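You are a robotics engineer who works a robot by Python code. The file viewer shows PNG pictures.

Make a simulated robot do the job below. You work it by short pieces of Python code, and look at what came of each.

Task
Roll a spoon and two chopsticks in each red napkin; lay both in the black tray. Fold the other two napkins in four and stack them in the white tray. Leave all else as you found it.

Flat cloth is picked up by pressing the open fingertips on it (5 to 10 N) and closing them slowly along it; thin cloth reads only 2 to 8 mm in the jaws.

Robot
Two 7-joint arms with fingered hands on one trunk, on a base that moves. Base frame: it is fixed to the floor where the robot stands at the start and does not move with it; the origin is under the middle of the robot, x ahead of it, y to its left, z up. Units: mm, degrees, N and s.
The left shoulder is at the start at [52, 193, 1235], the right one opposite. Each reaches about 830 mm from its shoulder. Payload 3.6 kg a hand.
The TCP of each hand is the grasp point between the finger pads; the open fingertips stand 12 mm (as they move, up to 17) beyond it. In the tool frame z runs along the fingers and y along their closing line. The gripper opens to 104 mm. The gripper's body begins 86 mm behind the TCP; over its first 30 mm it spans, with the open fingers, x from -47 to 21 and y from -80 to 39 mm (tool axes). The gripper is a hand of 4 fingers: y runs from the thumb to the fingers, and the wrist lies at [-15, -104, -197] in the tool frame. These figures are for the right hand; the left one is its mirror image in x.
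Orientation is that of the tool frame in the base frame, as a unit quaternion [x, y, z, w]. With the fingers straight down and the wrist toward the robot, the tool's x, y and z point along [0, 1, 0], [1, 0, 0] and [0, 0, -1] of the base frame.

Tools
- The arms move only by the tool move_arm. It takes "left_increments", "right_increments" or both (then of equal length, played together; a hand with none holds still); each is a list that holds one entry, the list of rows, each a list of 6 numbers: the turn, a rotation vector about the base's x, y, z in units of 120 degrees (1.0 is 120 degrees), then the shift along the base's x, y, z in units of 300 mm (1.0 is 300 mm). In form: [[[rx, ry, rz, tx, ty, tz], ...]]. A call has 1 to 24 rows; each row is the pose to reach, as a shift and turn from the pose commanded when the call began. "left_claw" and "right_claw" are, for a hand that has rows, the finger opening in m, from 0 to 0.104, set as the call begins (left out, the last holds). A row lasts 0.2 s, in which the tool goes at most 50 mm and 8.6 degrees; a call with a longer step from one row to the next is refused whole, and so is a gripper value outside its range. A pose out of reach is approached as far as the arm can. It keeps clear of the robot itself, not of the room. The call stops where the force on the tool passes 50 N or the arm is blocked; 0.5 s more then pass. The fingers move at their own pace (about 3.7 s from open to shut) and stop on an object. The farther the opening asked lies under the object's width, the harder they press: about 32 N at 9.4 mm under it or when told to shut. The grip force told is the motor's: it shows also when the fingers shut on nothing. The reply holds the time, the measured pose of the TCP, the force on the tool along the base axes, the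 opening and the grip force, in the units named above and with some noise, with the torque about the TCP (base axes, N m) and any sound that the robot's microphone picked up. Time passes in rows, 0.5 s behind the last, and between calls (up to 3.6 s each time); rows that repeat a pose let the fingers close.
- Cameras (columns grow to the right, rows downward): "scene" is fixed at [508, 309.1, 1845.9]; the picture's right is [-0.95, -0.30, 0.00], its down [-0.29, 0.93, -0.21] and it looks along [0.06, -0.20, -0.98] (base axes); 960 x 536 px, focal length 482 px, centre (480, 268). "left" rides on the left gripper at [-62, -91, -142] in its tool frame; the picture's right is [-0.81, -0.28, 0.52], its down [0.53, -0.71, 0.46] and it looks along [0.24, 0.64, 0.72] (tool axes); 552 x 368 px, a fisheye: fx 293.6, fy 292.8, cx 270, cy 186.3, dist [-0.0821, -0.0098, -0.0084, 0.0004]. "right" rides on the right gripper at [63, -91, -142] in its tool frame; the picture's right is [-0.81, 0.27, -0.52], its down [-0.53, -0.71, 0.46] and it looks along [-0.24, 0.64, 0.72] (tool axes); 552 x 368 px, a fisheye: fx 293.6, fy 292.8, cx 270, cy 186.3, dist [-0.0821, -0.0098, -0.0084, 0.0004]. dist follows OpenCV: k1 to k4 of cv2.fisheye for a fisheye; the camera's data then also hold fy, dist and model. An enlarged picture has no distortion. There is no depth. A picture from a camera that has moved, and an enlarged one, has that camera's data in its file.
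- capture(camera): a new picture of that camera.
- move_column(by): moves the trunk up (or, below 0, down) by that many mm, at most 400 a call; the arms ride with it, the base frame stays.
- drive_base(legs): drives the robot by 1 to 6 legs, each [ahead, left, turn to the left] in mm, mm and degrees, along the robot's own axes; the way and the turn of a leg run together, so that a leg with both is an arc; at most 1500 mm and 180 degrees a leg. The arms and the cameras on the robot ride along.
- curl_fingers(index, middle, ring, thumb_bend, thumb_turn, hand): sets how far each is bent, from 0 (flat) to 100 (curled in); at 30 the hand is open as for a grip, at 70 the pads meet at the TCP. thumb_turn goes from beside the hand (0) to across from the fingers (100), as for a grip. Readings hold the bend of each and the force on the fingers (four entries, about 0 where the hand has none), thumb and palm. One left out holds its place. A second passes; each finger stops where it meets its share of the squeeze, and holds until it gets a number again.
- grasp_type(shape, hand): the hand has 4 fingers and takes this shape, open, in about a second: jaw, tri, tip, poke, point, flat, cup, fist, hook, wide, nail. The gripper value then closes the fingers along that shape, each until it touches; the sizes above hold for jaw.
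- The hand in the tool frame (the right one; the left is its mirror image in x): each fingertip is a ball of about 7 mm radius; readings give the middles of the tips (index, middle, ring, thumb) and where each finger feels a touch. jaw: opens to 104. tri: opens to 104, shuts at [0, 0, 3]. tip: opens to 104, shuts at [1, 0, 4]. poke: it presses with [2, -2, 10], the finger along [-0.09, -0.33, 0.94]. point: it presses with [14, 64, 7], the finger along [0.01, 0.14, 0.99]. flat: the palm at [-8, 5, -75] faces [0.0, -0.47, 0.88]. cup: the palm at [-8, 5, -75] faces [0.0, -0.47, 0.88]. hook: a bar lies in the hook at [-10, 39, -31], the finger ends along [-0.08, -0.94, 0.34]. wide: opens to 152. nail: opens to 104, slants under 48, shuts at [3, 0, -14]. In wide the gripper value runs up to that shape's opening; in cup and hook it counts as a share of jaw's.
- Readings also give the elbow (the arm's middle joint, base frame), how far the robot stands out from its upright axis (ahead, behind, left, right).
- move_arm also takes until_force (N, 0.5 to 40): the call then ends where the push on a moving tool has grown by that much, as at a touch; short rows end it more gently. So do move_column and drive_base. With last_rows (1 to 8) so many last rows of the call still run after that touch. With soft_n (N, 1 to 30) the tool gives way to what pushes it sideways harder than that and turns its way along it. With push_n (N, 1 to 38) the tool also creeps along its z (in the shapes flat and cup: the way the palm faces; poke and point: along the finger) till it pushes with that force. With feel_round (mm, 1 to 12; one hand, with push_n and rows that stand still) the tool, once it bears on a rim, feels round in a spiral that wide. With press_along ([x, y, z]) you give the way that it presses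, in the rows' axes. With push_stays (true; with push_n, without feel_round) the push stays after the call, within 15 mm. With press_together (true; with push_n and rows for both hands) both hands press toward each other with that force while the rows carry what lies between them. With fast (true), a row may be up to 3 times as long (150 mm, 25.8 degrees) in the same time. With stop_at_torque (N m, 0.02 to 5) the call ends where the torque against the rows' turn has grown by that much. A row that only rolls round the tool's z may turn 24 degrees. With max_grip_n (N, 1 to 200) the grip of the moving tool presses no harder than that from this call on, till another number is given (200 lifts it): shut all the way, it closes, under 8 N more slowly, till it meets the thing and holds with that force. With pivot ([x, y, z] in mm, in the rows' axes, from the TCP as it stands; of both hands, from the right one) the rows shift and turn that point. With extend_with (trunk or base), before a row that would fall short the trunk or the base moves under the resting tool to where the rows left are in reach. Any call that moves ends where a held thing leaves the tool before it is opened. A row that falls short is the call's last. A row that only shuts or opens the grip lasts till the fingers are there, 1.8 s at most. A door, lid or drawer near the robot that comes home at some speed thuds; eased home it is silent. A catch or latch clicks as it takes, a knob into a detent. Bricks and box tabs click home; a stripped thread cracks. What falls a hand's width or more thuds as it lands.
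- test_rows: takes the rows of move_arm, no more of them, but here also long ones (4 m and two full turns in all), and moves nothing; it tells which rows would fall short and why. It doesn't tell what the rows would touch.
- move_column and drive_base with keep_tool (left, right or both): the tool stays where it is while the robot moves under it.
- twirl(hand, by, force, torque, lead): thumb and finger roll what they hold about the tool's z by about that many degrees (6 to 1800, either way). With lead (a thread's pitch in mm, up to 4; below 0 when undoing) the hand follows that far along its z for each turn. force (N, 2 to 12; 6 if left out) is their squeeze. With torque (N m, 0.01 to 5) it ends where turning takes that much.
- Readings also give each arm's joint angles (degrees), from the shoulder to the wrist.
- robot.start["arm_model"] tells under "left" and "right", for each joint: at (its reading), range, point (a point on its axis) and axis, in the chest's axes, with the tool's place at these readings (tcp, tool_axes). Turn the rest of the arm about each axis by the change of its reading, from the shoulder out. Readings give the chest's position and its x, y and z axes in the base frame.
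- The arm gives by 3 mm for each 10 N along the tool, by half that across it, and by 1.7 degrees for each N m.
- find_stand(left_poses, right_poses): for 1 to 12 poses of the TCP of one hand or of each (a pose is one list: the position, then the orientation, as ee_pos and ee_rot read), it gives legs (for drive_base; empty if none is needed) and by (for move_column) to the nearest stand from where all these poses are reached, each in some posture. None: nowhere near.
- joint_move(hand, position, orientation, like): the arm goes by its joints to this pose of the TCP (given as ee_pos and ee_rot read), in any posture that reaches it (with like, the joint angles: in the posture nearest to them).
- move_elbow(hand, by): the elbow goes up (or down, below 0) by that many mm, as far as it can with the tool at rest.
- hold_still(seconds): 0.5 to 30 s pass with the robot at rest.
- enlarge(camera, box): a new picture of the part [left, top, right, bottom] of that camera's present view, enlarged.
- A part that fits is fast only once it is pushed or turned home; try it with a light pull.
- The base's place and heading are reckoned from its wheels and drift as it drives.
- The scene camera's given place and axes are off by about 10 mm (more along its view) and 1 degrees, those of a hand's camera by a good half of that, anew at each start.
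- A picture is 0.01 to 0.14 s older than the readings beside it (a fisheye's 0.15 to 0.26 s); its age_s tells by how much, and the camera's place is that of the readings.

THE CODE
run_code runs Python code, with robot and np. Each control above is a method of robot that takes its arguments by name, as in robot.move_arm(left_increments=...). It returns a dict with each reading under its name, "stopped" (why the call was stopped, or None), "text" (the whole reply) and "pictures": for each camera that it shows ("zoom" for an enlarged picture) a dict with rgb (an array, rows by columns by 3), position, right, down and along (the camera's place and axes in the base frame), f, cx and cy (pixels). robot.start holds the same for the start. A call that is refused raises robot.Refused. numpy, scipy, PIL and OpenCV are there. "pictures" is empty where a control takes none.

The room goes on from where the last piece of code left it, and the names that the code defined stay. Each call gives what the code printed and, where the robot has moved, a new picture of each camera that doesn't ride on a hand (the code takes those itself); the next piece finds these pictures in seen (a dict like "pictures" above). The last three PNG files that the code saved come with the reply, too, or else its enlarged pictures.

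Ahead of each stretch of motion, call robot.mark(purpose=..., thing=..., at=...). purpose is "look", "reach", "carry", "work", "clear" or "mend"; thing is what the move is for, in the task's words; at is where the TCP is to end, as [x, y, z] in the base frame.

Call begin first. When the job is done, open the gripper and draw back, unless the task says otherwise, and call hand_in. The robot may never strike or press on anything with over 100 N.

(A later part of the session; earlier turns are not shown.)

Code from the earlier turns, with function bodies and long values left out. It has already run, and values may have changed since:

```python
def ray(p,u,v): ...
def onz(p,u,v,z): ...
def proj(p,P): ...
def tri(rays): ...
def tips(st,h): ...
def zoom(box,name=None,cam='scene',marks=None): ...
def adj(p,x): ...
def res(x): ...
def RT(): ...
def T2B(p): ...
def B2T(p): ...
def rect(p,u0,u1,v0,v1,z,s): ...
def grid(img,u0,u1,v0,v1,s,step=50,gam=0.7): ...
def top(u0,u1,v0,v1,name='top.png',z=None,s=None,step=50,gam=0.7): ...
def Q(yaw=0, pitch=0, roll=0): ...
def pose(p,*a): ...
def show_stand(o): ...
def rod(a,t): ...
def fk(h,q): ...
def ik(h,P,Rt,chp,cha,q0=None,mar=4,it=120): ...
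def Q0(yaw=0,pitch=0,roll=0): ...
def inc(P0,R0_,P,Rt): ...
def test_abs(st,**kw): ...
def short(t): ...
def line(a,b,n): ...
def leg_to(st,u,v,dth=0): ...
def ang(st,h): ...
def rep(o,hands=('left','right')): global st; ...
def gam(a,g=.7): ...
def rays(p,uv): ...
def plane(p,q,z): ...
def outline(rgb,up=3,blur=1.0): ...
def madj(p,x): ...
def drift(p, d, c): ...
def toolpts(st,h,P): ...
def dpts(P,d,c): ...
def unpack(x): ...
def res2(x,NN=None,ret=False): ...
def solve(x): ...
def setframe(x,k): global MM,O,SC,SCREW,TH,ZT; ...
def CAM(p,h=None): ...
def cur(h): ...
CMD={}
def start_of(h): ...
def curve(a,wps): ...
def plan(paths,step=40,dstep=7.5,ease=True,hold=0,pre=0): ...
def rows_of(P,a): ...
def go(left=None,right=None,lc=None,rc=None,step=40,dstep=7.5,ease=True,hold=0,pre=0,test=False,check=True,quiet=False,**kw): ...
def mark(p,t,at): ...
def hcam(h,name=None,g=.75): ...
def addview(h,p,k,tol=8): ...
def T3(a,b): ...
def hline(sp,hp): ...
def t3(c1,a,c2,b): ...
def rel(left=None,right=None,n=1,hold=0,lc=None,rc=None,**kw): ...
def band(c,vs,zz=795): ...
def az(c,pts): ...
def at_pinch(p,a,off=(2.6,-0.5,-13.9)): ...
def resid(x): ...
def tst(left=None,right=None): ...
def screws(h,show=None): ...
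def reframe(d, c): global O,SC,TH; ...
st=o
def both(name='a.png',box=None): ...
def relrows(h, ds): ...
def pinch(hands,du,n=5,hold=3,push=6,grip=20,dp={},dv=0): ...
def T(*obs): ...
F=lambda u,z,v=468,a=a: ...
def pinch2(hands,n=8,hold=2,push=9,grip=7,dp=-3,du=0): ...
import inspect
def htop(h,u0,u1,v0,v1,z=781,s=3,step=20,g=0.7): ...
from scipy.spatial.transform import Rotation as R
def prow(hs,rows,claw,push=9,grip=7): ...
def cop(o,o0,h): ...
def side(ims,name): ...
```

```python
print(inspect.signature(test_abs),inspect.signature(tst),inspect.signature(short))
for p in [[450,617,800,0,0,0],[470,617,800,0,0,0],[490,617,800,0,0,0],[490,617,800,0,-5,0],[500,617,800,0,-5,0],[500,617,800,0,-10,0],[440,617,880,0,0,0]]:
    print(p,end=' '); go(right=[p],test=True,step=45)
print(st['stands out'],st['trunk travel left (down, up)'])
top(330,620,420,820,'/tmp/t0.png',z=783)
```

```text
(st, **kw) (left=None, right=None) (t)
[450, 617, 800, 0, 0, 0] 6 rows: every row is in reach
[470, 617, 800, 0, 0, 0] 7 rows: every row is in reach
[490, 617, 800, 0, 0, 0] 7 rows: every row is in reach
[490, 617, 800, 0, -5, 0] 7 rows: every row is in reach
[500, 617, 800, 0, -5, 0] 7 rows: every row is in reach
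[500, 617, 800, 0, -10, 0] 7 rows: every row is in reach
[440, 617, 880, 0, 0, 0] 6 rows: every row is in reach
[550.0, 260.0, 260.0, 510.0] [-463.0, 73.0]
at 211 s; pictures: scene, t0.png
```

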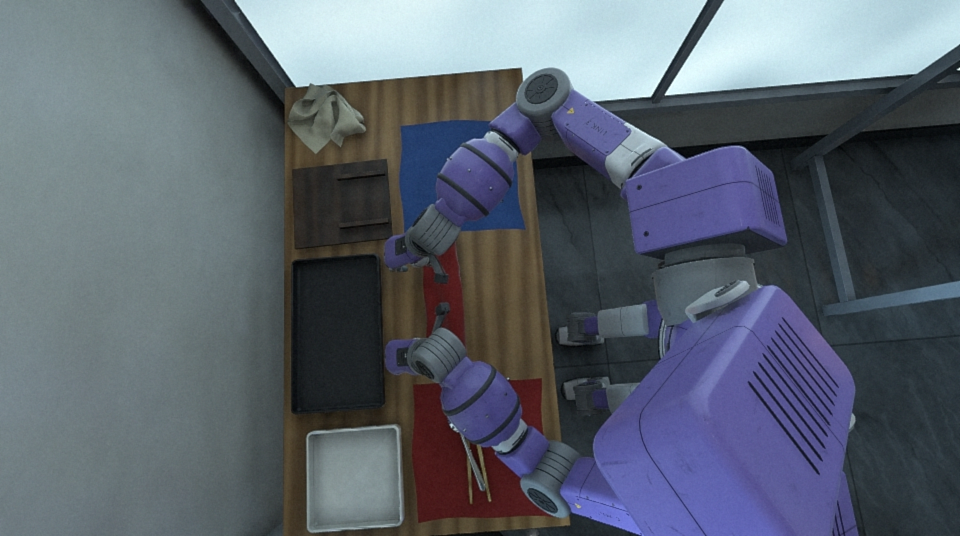

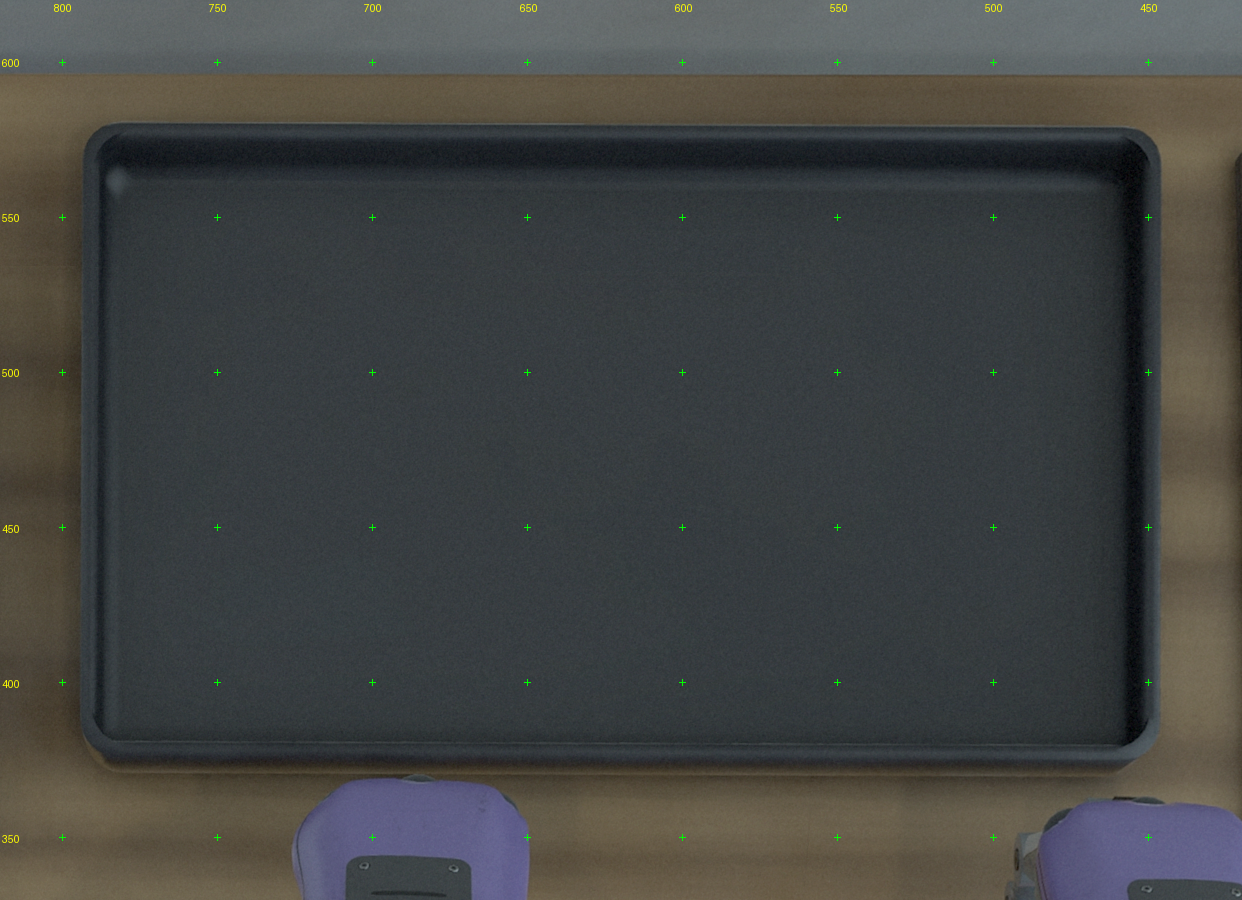

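```python
mark('reach','red napkin roll',[206,575,795])
o=go(left=[[284,800,856,0,5,0],[282,940,856,0,1,0],[284,985,850,0,1,0]],right=[[240,535,842,-1,5,0],[208,572,828,0,1,0],[206.5,575,812,0,1,0]],rc=47,step=32)
both('/tmp/b0.png')
side([htop('right',150,310,480,700,s=4)],'/tmp/h.png')
top(100,400,400,780,'/tmp/t0.png')
```

```text
t 213.5 stopped: None base [-203.8  731.2] 0.2
  left [283.8 984.9 850. ] [-0.1  1.1 -0. ] F [ 0.1 -0.3 -0.2] open 28.1 grip 0.1 ff [0.0, 0.1, 0.0, 0.0, 0.0, 0.1] q [ 37.  47. -28. 110.  28. -68.  37.]
  right [205.9 575.2 811.7] [-0.2  1.1  0.4] F [-0.4 -0.3  0.3] open 45.0 grip 0.0 ff [0.1, 0.0, 0.0, 0.0, 0.1, 0.0] q [ 57.  53. -74. 122.  13. -70.  76.]
  > left joints allow a turn about the tool's z of: [200.0, -200.0]
  > right joints allow a turn about the tool's z of: [60.0, -60.0]
at 213 s; pictures: scene, b0.png, h.png, t0.png
```

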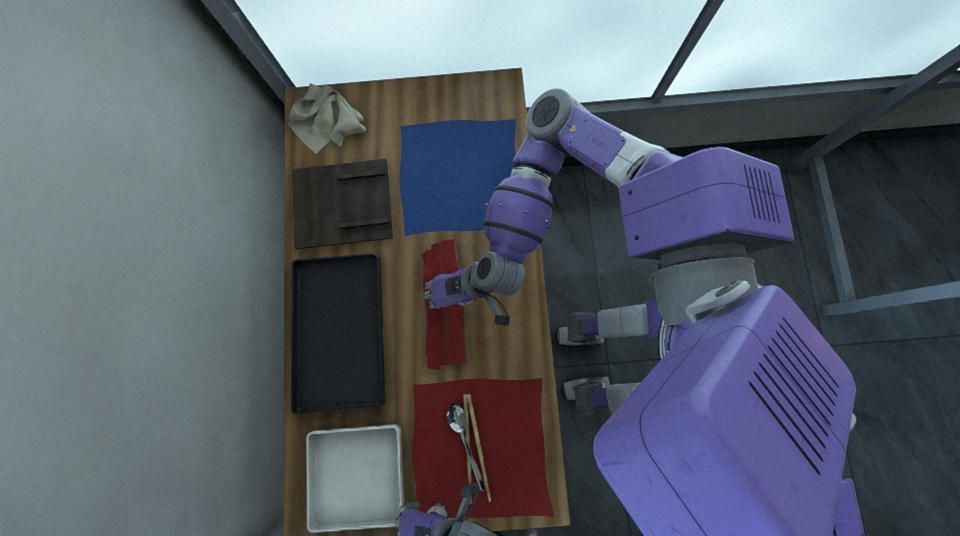

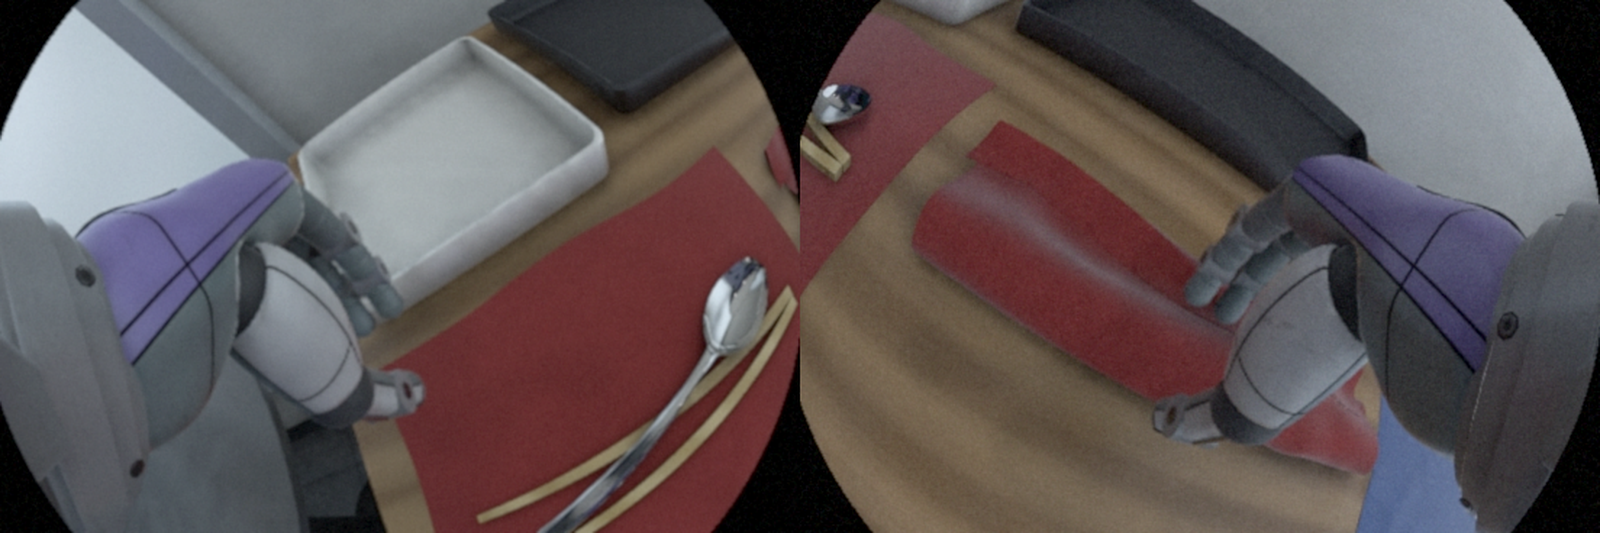

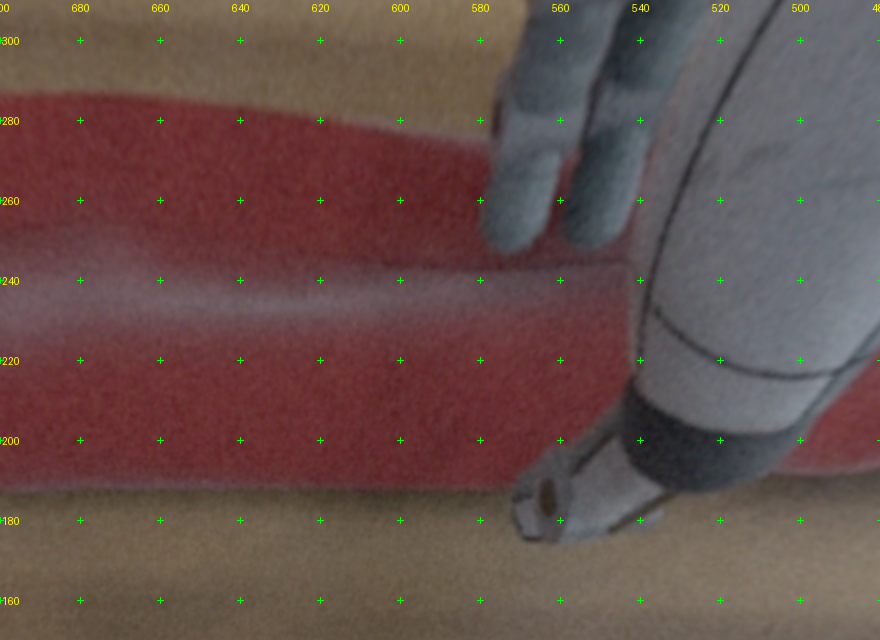

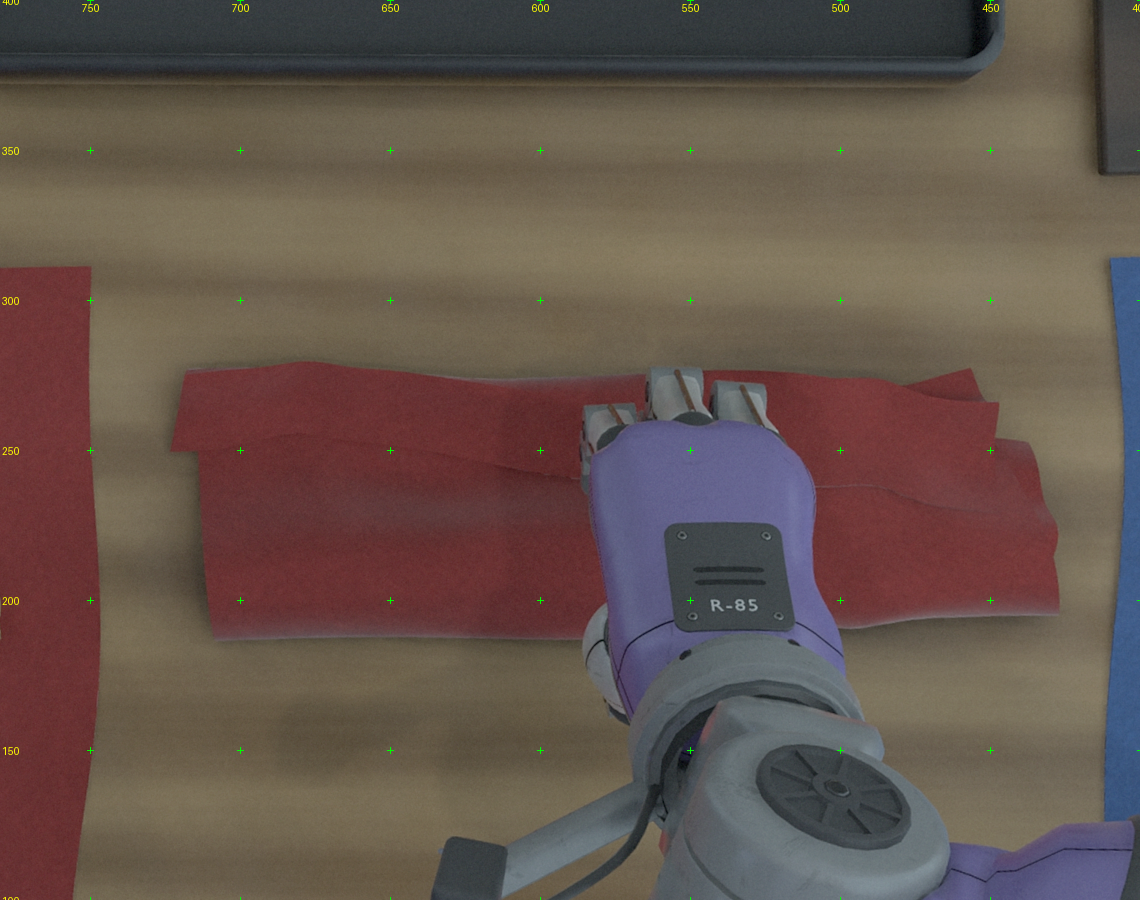

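```python
Z0=st
o=go(right=[[206.5,575,793,0,1,0]],step=5,until_force=3)
print(cop(o,Z0,'right'))
both('/tmp/b1.png',box=[120,110,400,368])
```

```text
t 215.3 stopped: stopped in row 5 (right hand): the force on the tool changed by as much as was asked; the commanded pose now lies on the row's line, as far along as the tool got base [-203.8  731.2] 0.2
  right [207.  575.1 794.7] [-0.2  1.   0.2] F [-0.9 -0.4  1.7] open 45.0 grip 0.1 ff [0.0, 0.1, 0.0, 0.0, 0.0, 0.1] q [ 55.  52. -74. 119.  11. -68.  76.]
  > right joints allow a turn about the tool's z of: [60.0, -50.0]
  > stopped in row 5 (right hand): the force on the tool changed by as much as was asked; the commanded pose now lies on the row's line, as far along as the tool got
cop x 7 y 68  F [-0.1, -0.5, -1.4] M [0.05, -0.12, 0.02] M0 [0.01, -0.04, 0.02]
at 215 s; pictures: scene, b1.png
```

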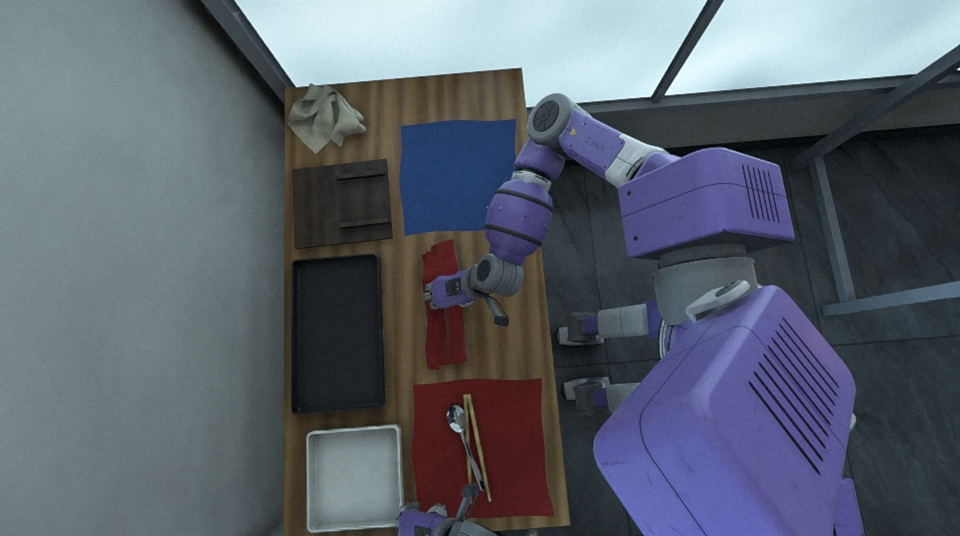

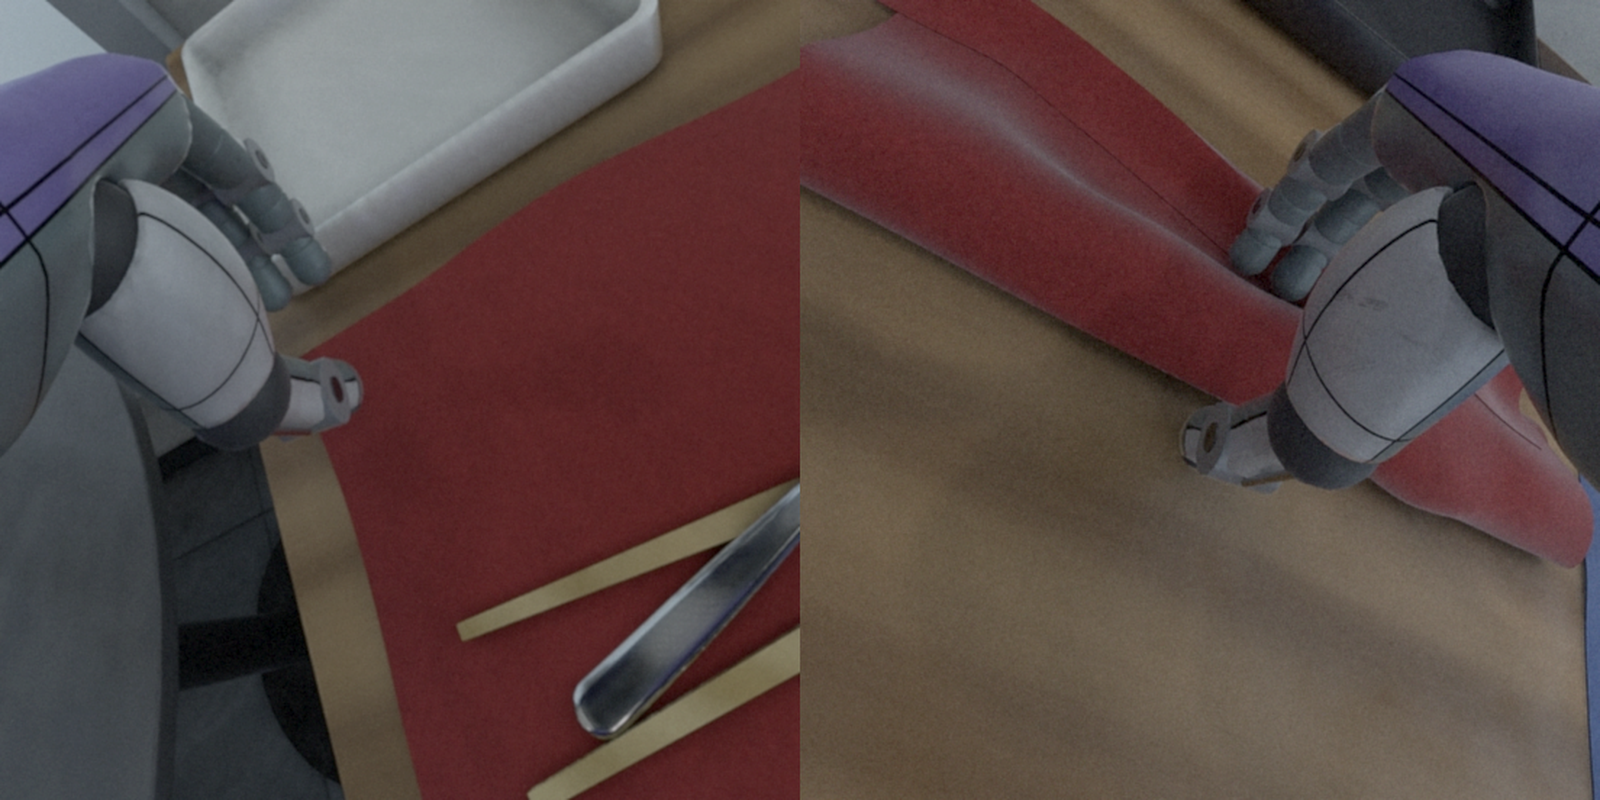

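```python
o=prow(['right'],[[-0.6*i,0,0,0,-0.5*min(i,4)] for i in range(1,7)]+[[-3.6,0,0,0,-2]]*3,0,push=2.5,grip=10)
both('/tmp/b1.png',box=[120,110,400,368])
top(100,400,400,780,'/tmp/t0.png')
```

```text
t 217.6 stopped: None base [-203.8  731.2] 0.2
  right [202.7 574.6 794.6] [-0.1 -0.7  0. ] F [-1.4  0.2  1.5] open 6.5 grip 10.2 ff [0.0, 0.1, 0.0, 0.1, 0.7, 0.0] q [ 54.  53. -75. 120.   8. -68.  78.]
  > right joints allow a turn about the tool's z of: [100.0, -60.0]
right [0.02, -0.14, 0.01] [[6.4, 4.2, 4.0], [-11.0, 2.9, 2.7], [-28.2, 2.5, 0.5], [0.6, -21.4, 3.1]] [None, None, None, [-0.2, -13.2, 1.8]]
at 219 s; pictures: scene, b1.png, t0.png
```

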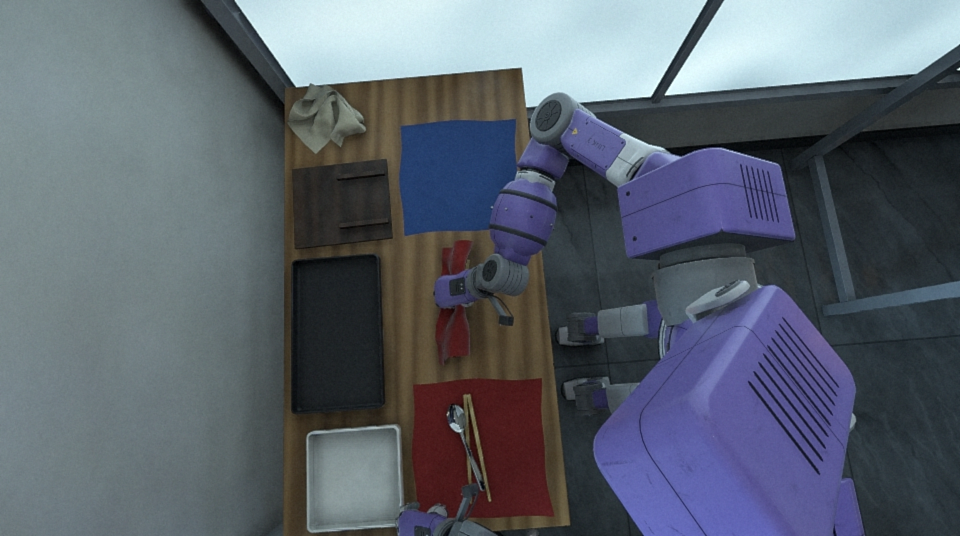

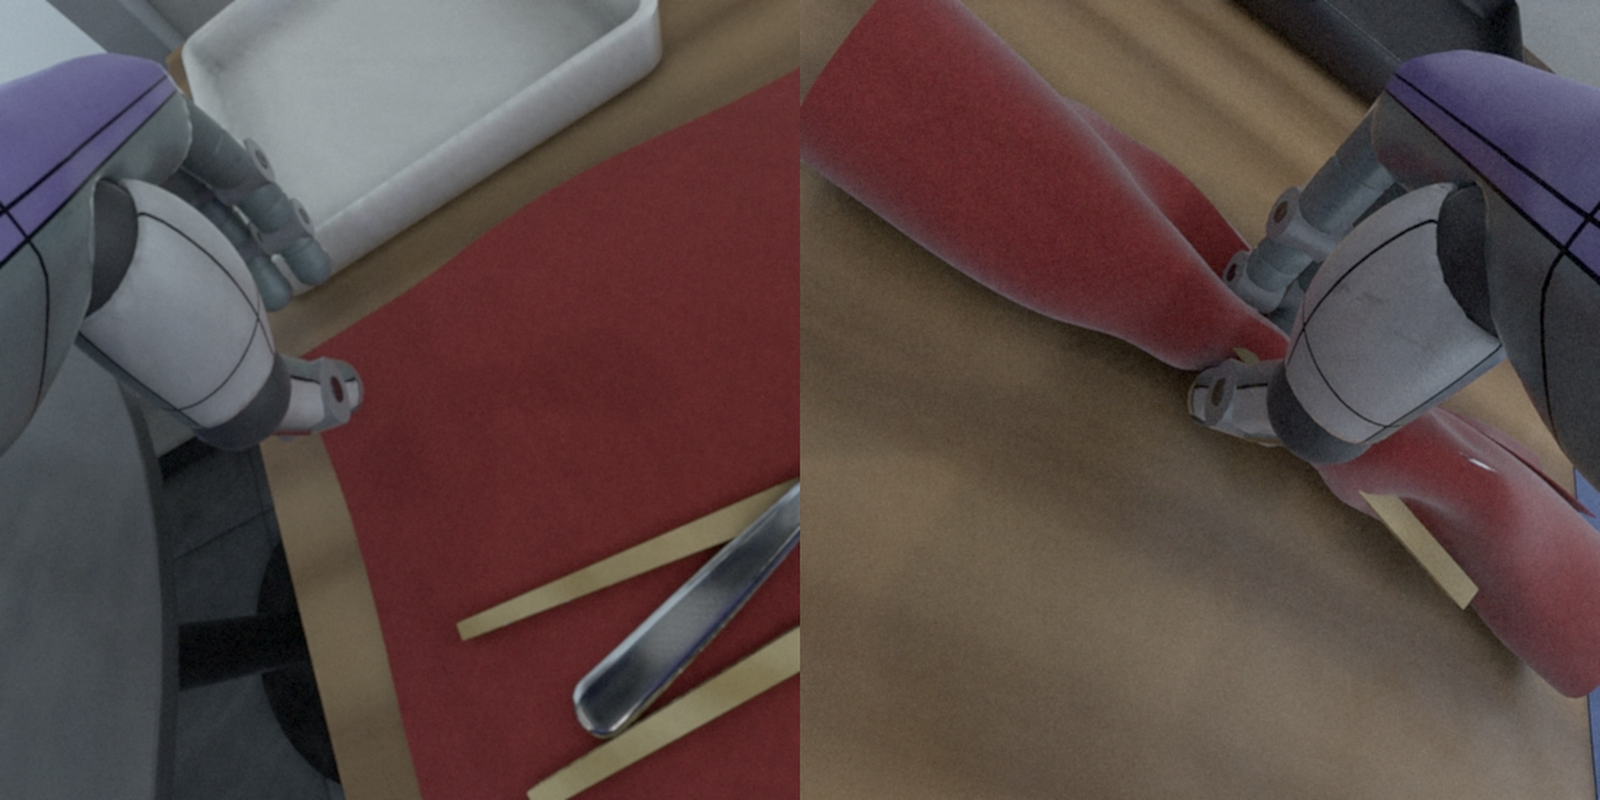

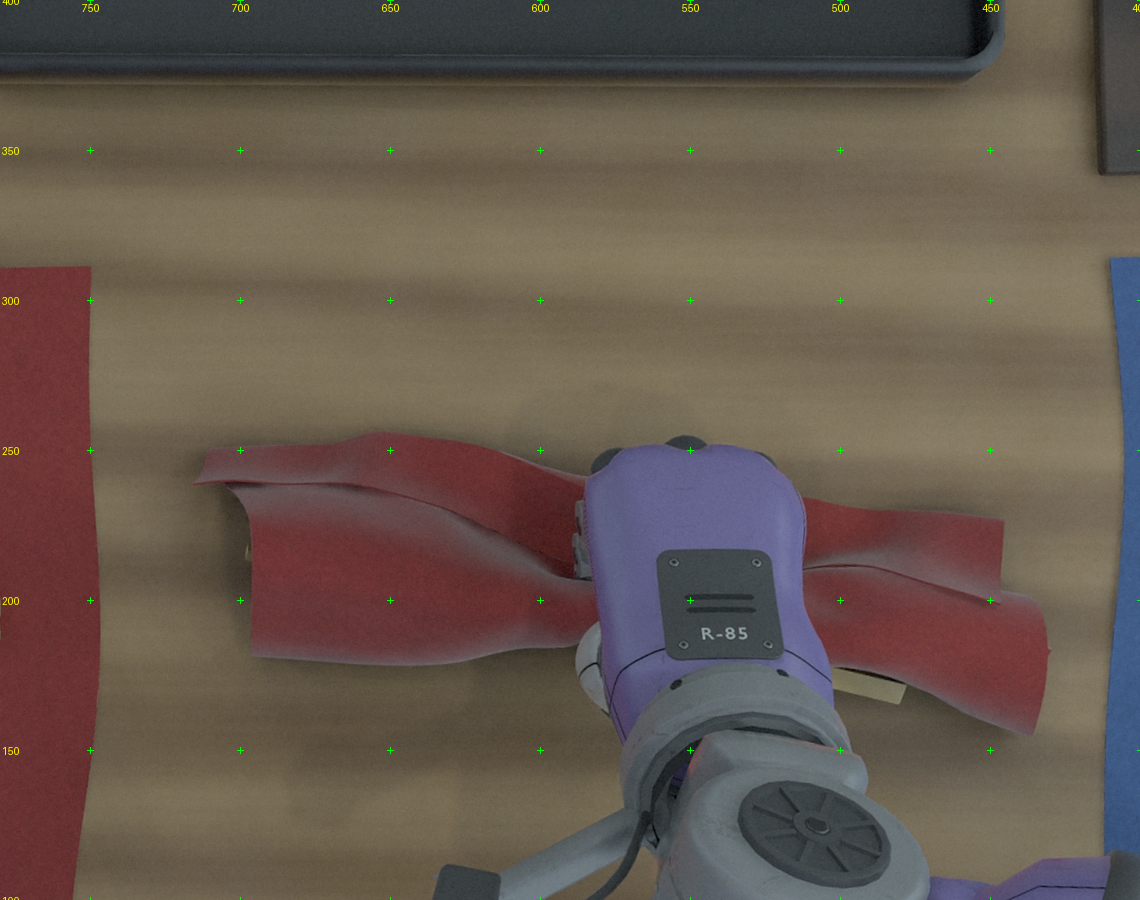

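```python
zoom([290,240,440,350],'/tmp/z1.png','right')
zoom([420,230,500,290],'/tmp/z2.png','scene')
zoom([100,100,330,300],'/tmp/z3.png','right')
```

```text
at 219 s; pictures: z1.png, z2.png, z3.png
```

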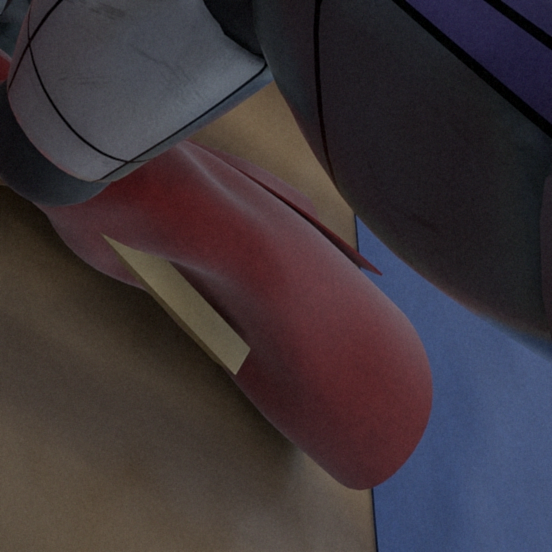

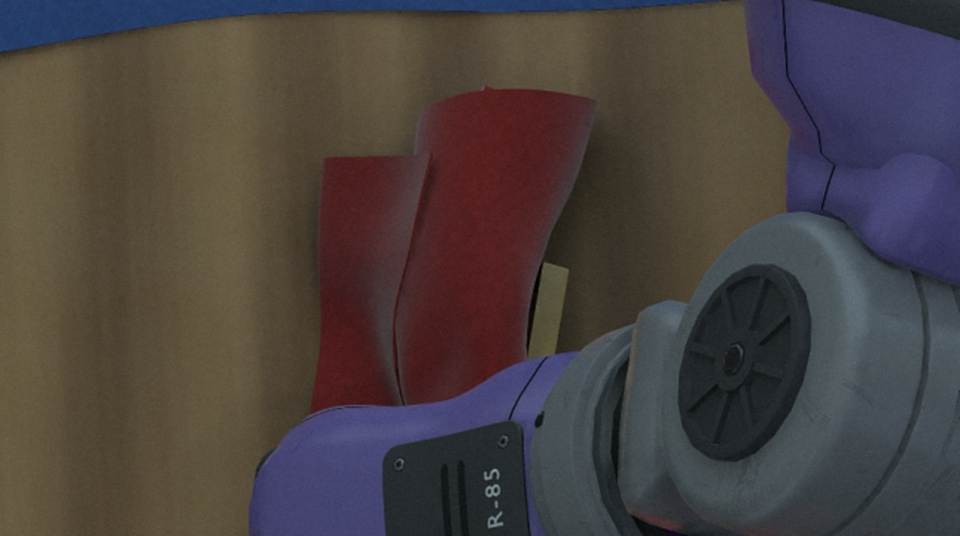

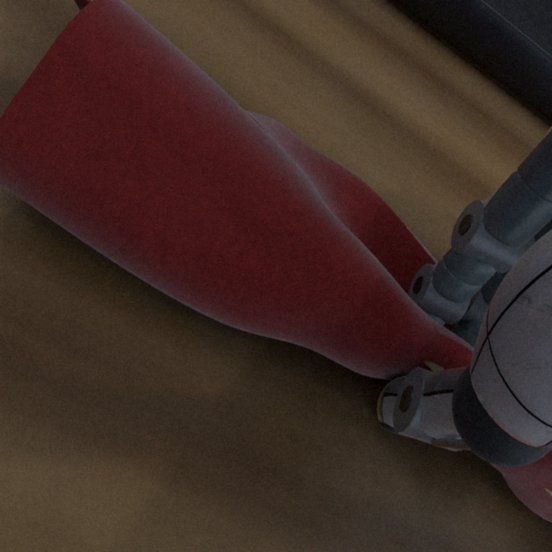

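```python
mark('mend','red napkin roll',[200,560,835])
CMD.clear()
o=go(right=[[200,574.6,797,0,-1,0]],rc=40,hold=5,step=5)
o=go(right=[[197,570,820,0,0,0],[185,560,842,0,0,0]],step=15)
both('/tmp/b0.png')
zoom([200,180,440,368],'/tmp/z1.png','right')
top(100,400,400,780,'/tmp/t0.png')
```

```text
t 220.0 stopped: None base [-203.8  731.2] 0.2
  right [200.4 574.8 796.5] [-0.1 -1.2  0. ] F [-0.5 -0.  -0.3] open 39.6 grip 0.1 ff [0.1, 0.1, 0.0, 0.0, 0.0, 0.0] q [ 54.  53. -75. 121.   6. -68.  78.]
  > right joints allow a turn about the tool's z of: [60.0, -60.0]
t 221.5 stopped: None base [-203.8  731.2] 0.2
  right [185.3 560.4 841.7] [-0.1 -0.3  0.1] F [-0.6  0.   0.3] open 39.6 grip 0.2 ff [0.0, 0.1, 0.0, 0.0, 0.0, 0.0] q [ 55.  59. -72. 130.  13. -72.  77.]
  > right joints allow a turn about the tool's z of: [50.0, -250.0]
at 222 s; pictures: scene, b0.png, z1.png, t0.png
```

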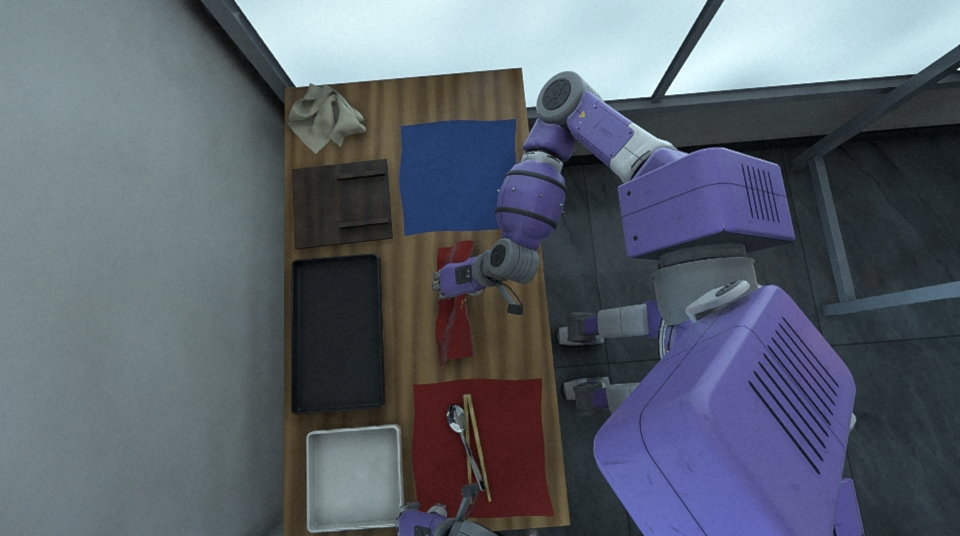

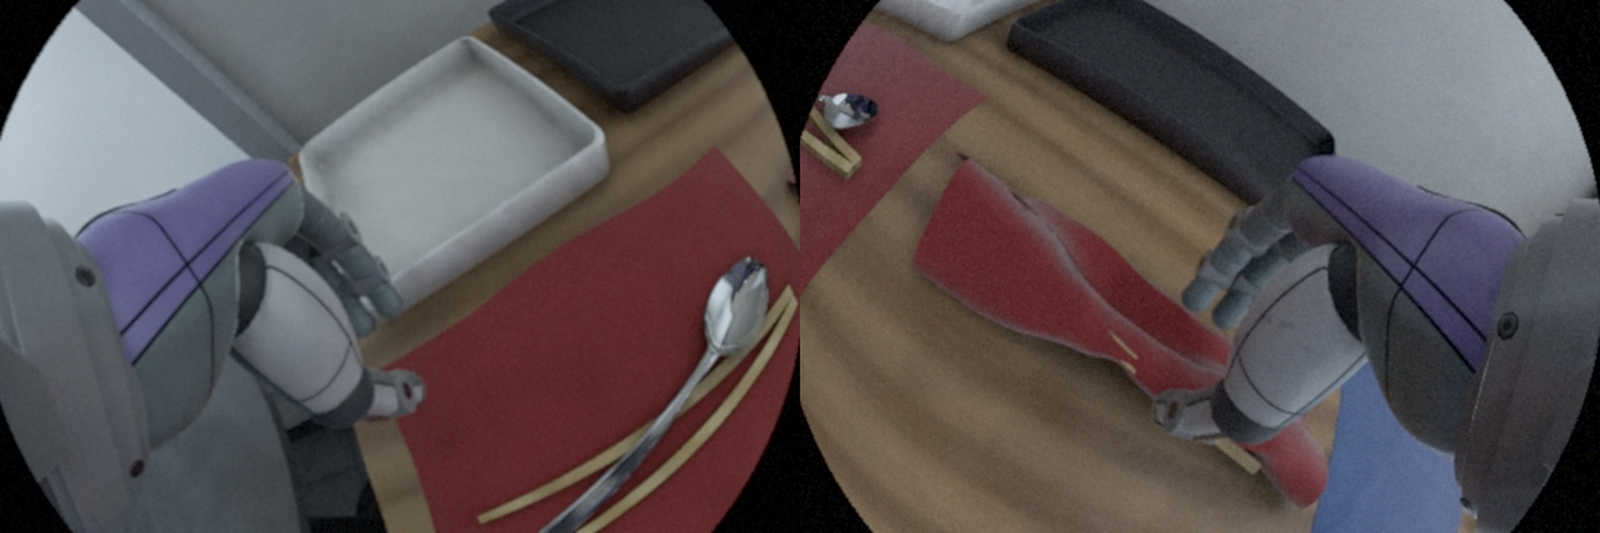

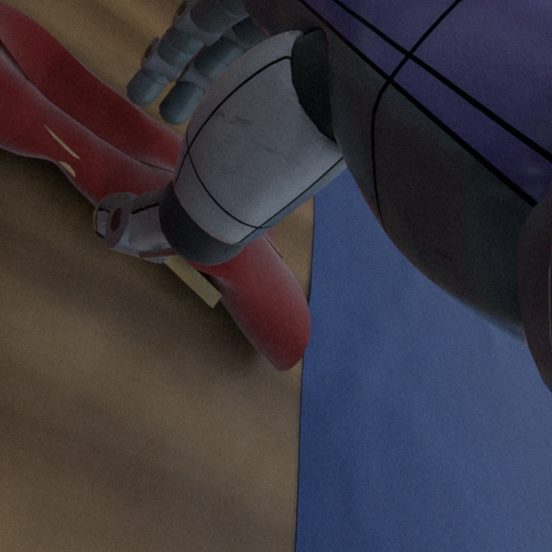

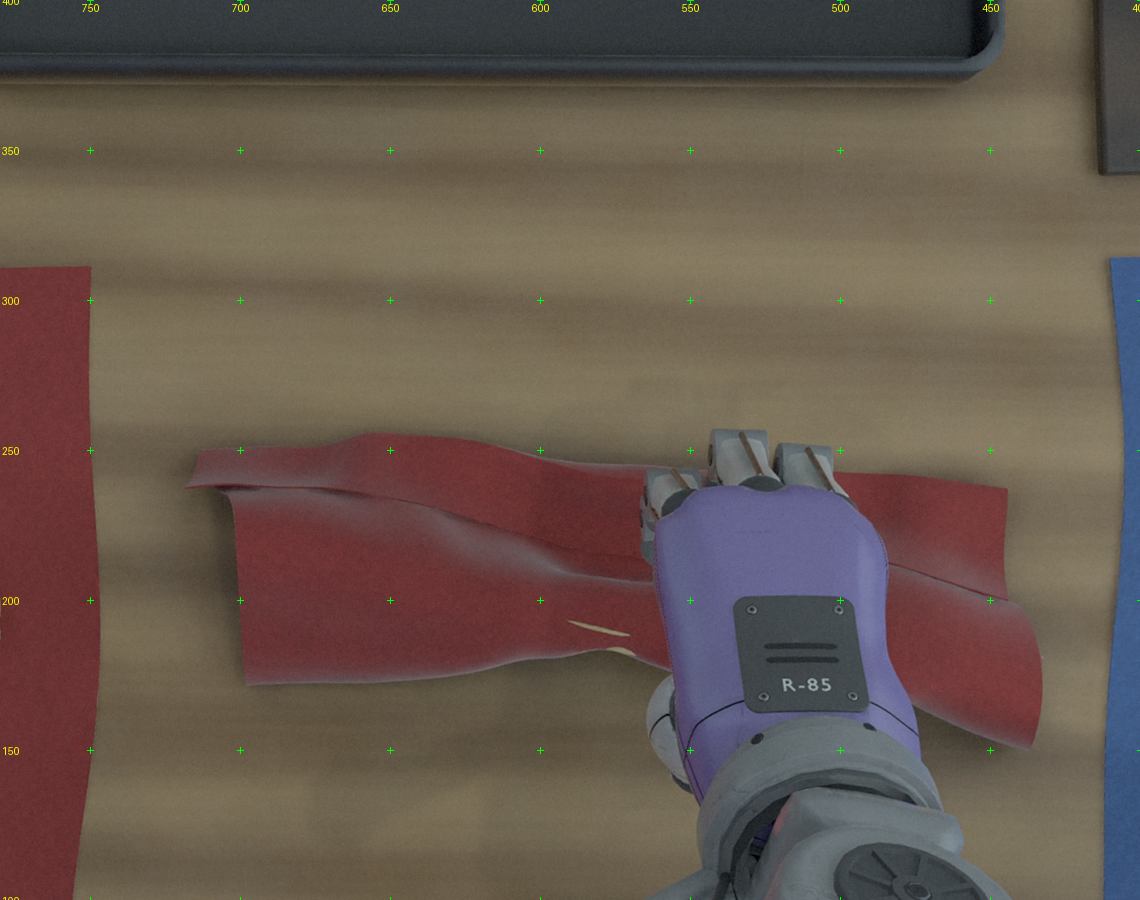

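```python
mark('mend','chopstick',[160,435,835])
o=go(right=[[170,490,842,0,0,0],[160,435,835,0,0,0]],step=30)
both('/tmp/b0.png')
zoom([130,120,330,300],'/tmp/z1.png','right')
top(120,290,410,730,'/tmp/t0.png',s=4,step=20)
```

```text
t 223.1 stopped: None base [-203.8  731.2] 0.2
  right [160.  434.6 834.6] [-0.  -0.3  0.2] F [-0.2 -0.  -0.1] open 39.6 grip 0.0 ff [0.0, 0.1, 0.1, 0.0, 0.1, 0.0] q [ 48.  82. -70. 128.  13. -46.  79.]
  > right joints allow a turn about the tool's z of: [110.0, -20.0]
at 223 s; pictures: scene, b0.png, z1.png, t0.png
```

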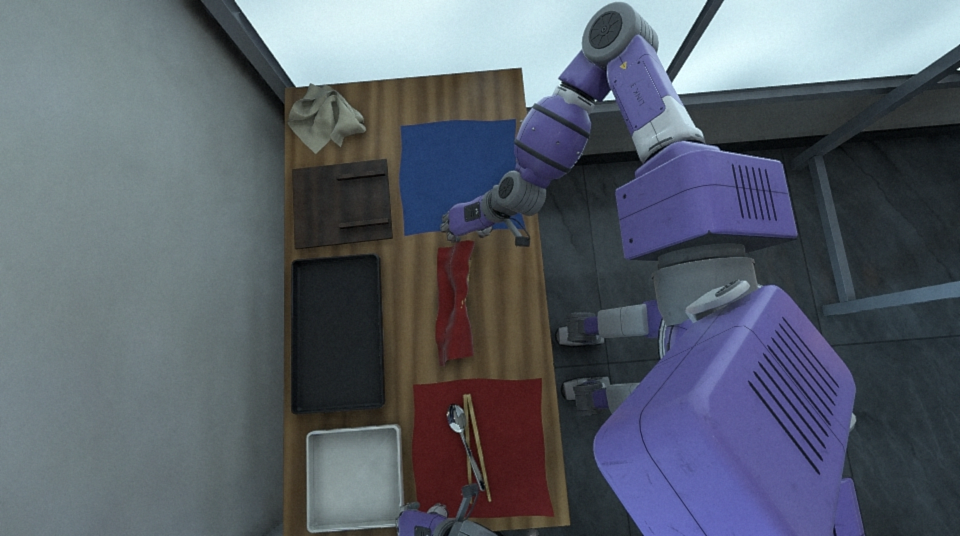

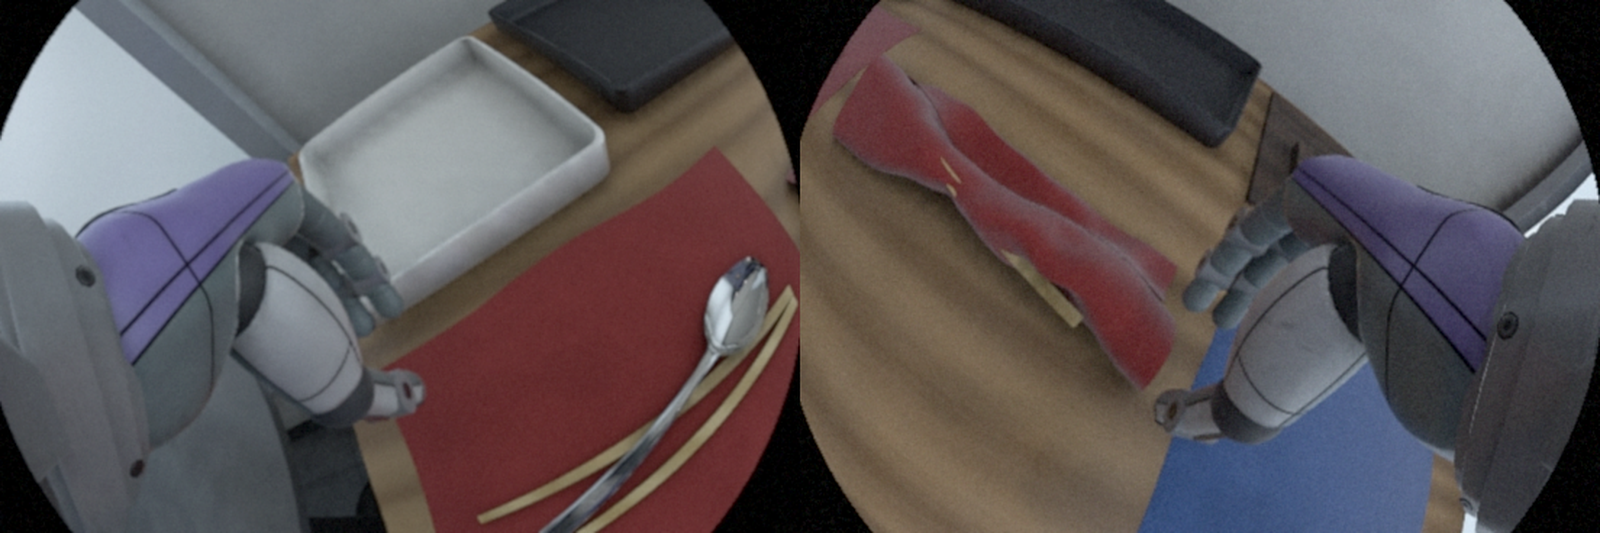

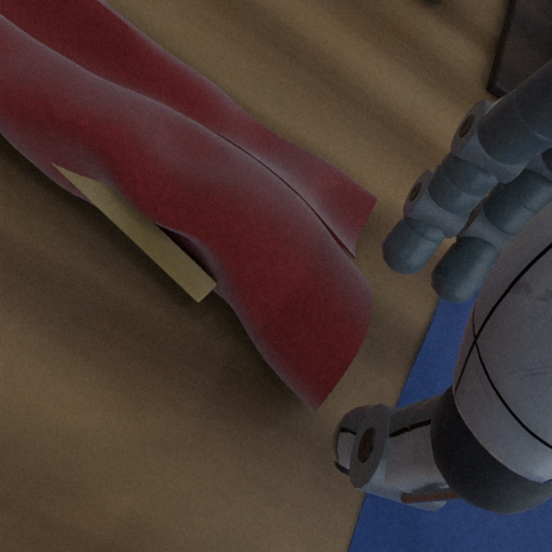

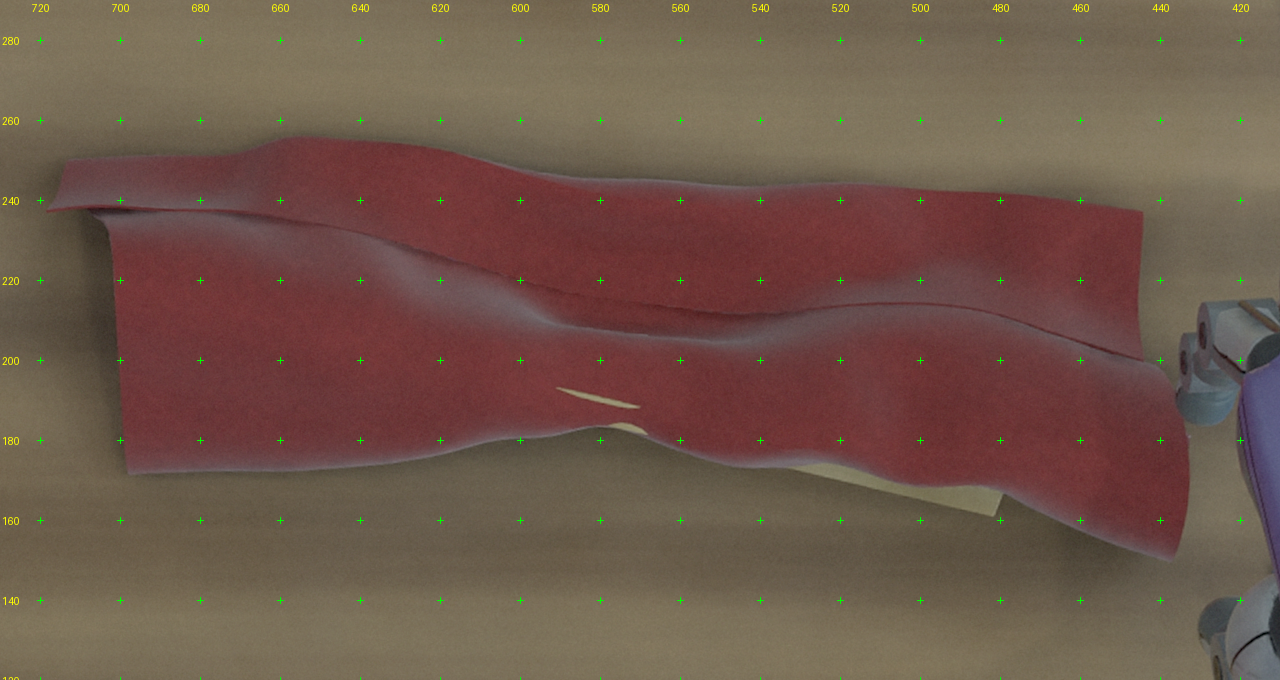

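```python
def at_tool(p,a,off):
    # TCP pose (table frame) that puts tool point off at table point p
    d=RT().inv().apply(R.from_quat(Q(*a)).apply(off)) if not hasattr(Q(*a),'apply') else RT().inv().apply(Q(*a).apply(off))
    return list(np.array(p,float)-d)+list(a)
A_=(-13,-10,0); TB=(0,-42,2.7)
print(np.round(at_tool([148,471,791],A_,TB),1))
mark('mend','chopstick',at_tool([148,471,791],A_,TB)[:3])
CMD.clear()
o=go(right=[at_tool([140,462,822],(-8,-7,0),TB),at_tool([147,471,796],A_,TB)],rc=70,step=18,hold=1)
Z0=o
o=go(right=[at_tool([147,471,787],A_,TB)],step=3,until_force=2)
print(o['right_fingertips'],o.get('right_touch'),tips(st,'right'))
zoom([130,120,400,368],'/tmp/z1.png','right')
top(120,290,410,730,'/tmp/t0.png',s=4,step=20)
```

```text
[187.8 461.8 801.  -13.  -10.    0. ]
t 224.5 stopped: None base [-203.8  731.2] 0.2
  right [186.6 462.8 806.1] [-13.   -9.7   0. ] F [-0.1 -0.3  0.1] open 69.8 grip 0.1 ff [0.0, 0.0, 0.1, 0.0, 0.0, 0.1] q [ 44.  69. -72. 125.  -8. -64.  97.]
  > right joints allow a turn about the tool's z of: [100.0, -50.0]
t 226.0 stopped: stopped in row 4 (right hand): the force on the tool changed by as much as was asked; the commanded pose now lies on the row's line, as far along as the tool got base [-203.8  731.2] 0.2
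  right [187.5 463.  799.2] [-12.9  -9.8   0.1] F [-0.8 -0.2  0.4] open 69.8 grip 0.2 ff [0.0, 0.0, 0.0, 0.1, 0.4, 0.1] q [ 44.  68. -72. 124.  -8. -63.  97.]
  > right joints allow a turn about the tool's z of: [100.0, -50.0]
  > stopped in row 4 (right hand): the force on the tool changed by as much as was asked; the commanded pose now lies on the row's line, as far along as the tool got
[[6.0, 42.4, 4.0], [-11.2, 42.4, 4.1], [-27.0, 43.6, 0.4], [0.2, -42.8, 3.0]] [None, None, None, [4.1, -47.8, 11.7]] [[690.4  95.5 802.5]
 [692.9  78.4 802.3]
 [695.7  62.9 806.2]
 [607.9  77.6 789. ]]
at 226 s; pictures: scene, z1.png, t0.png
```

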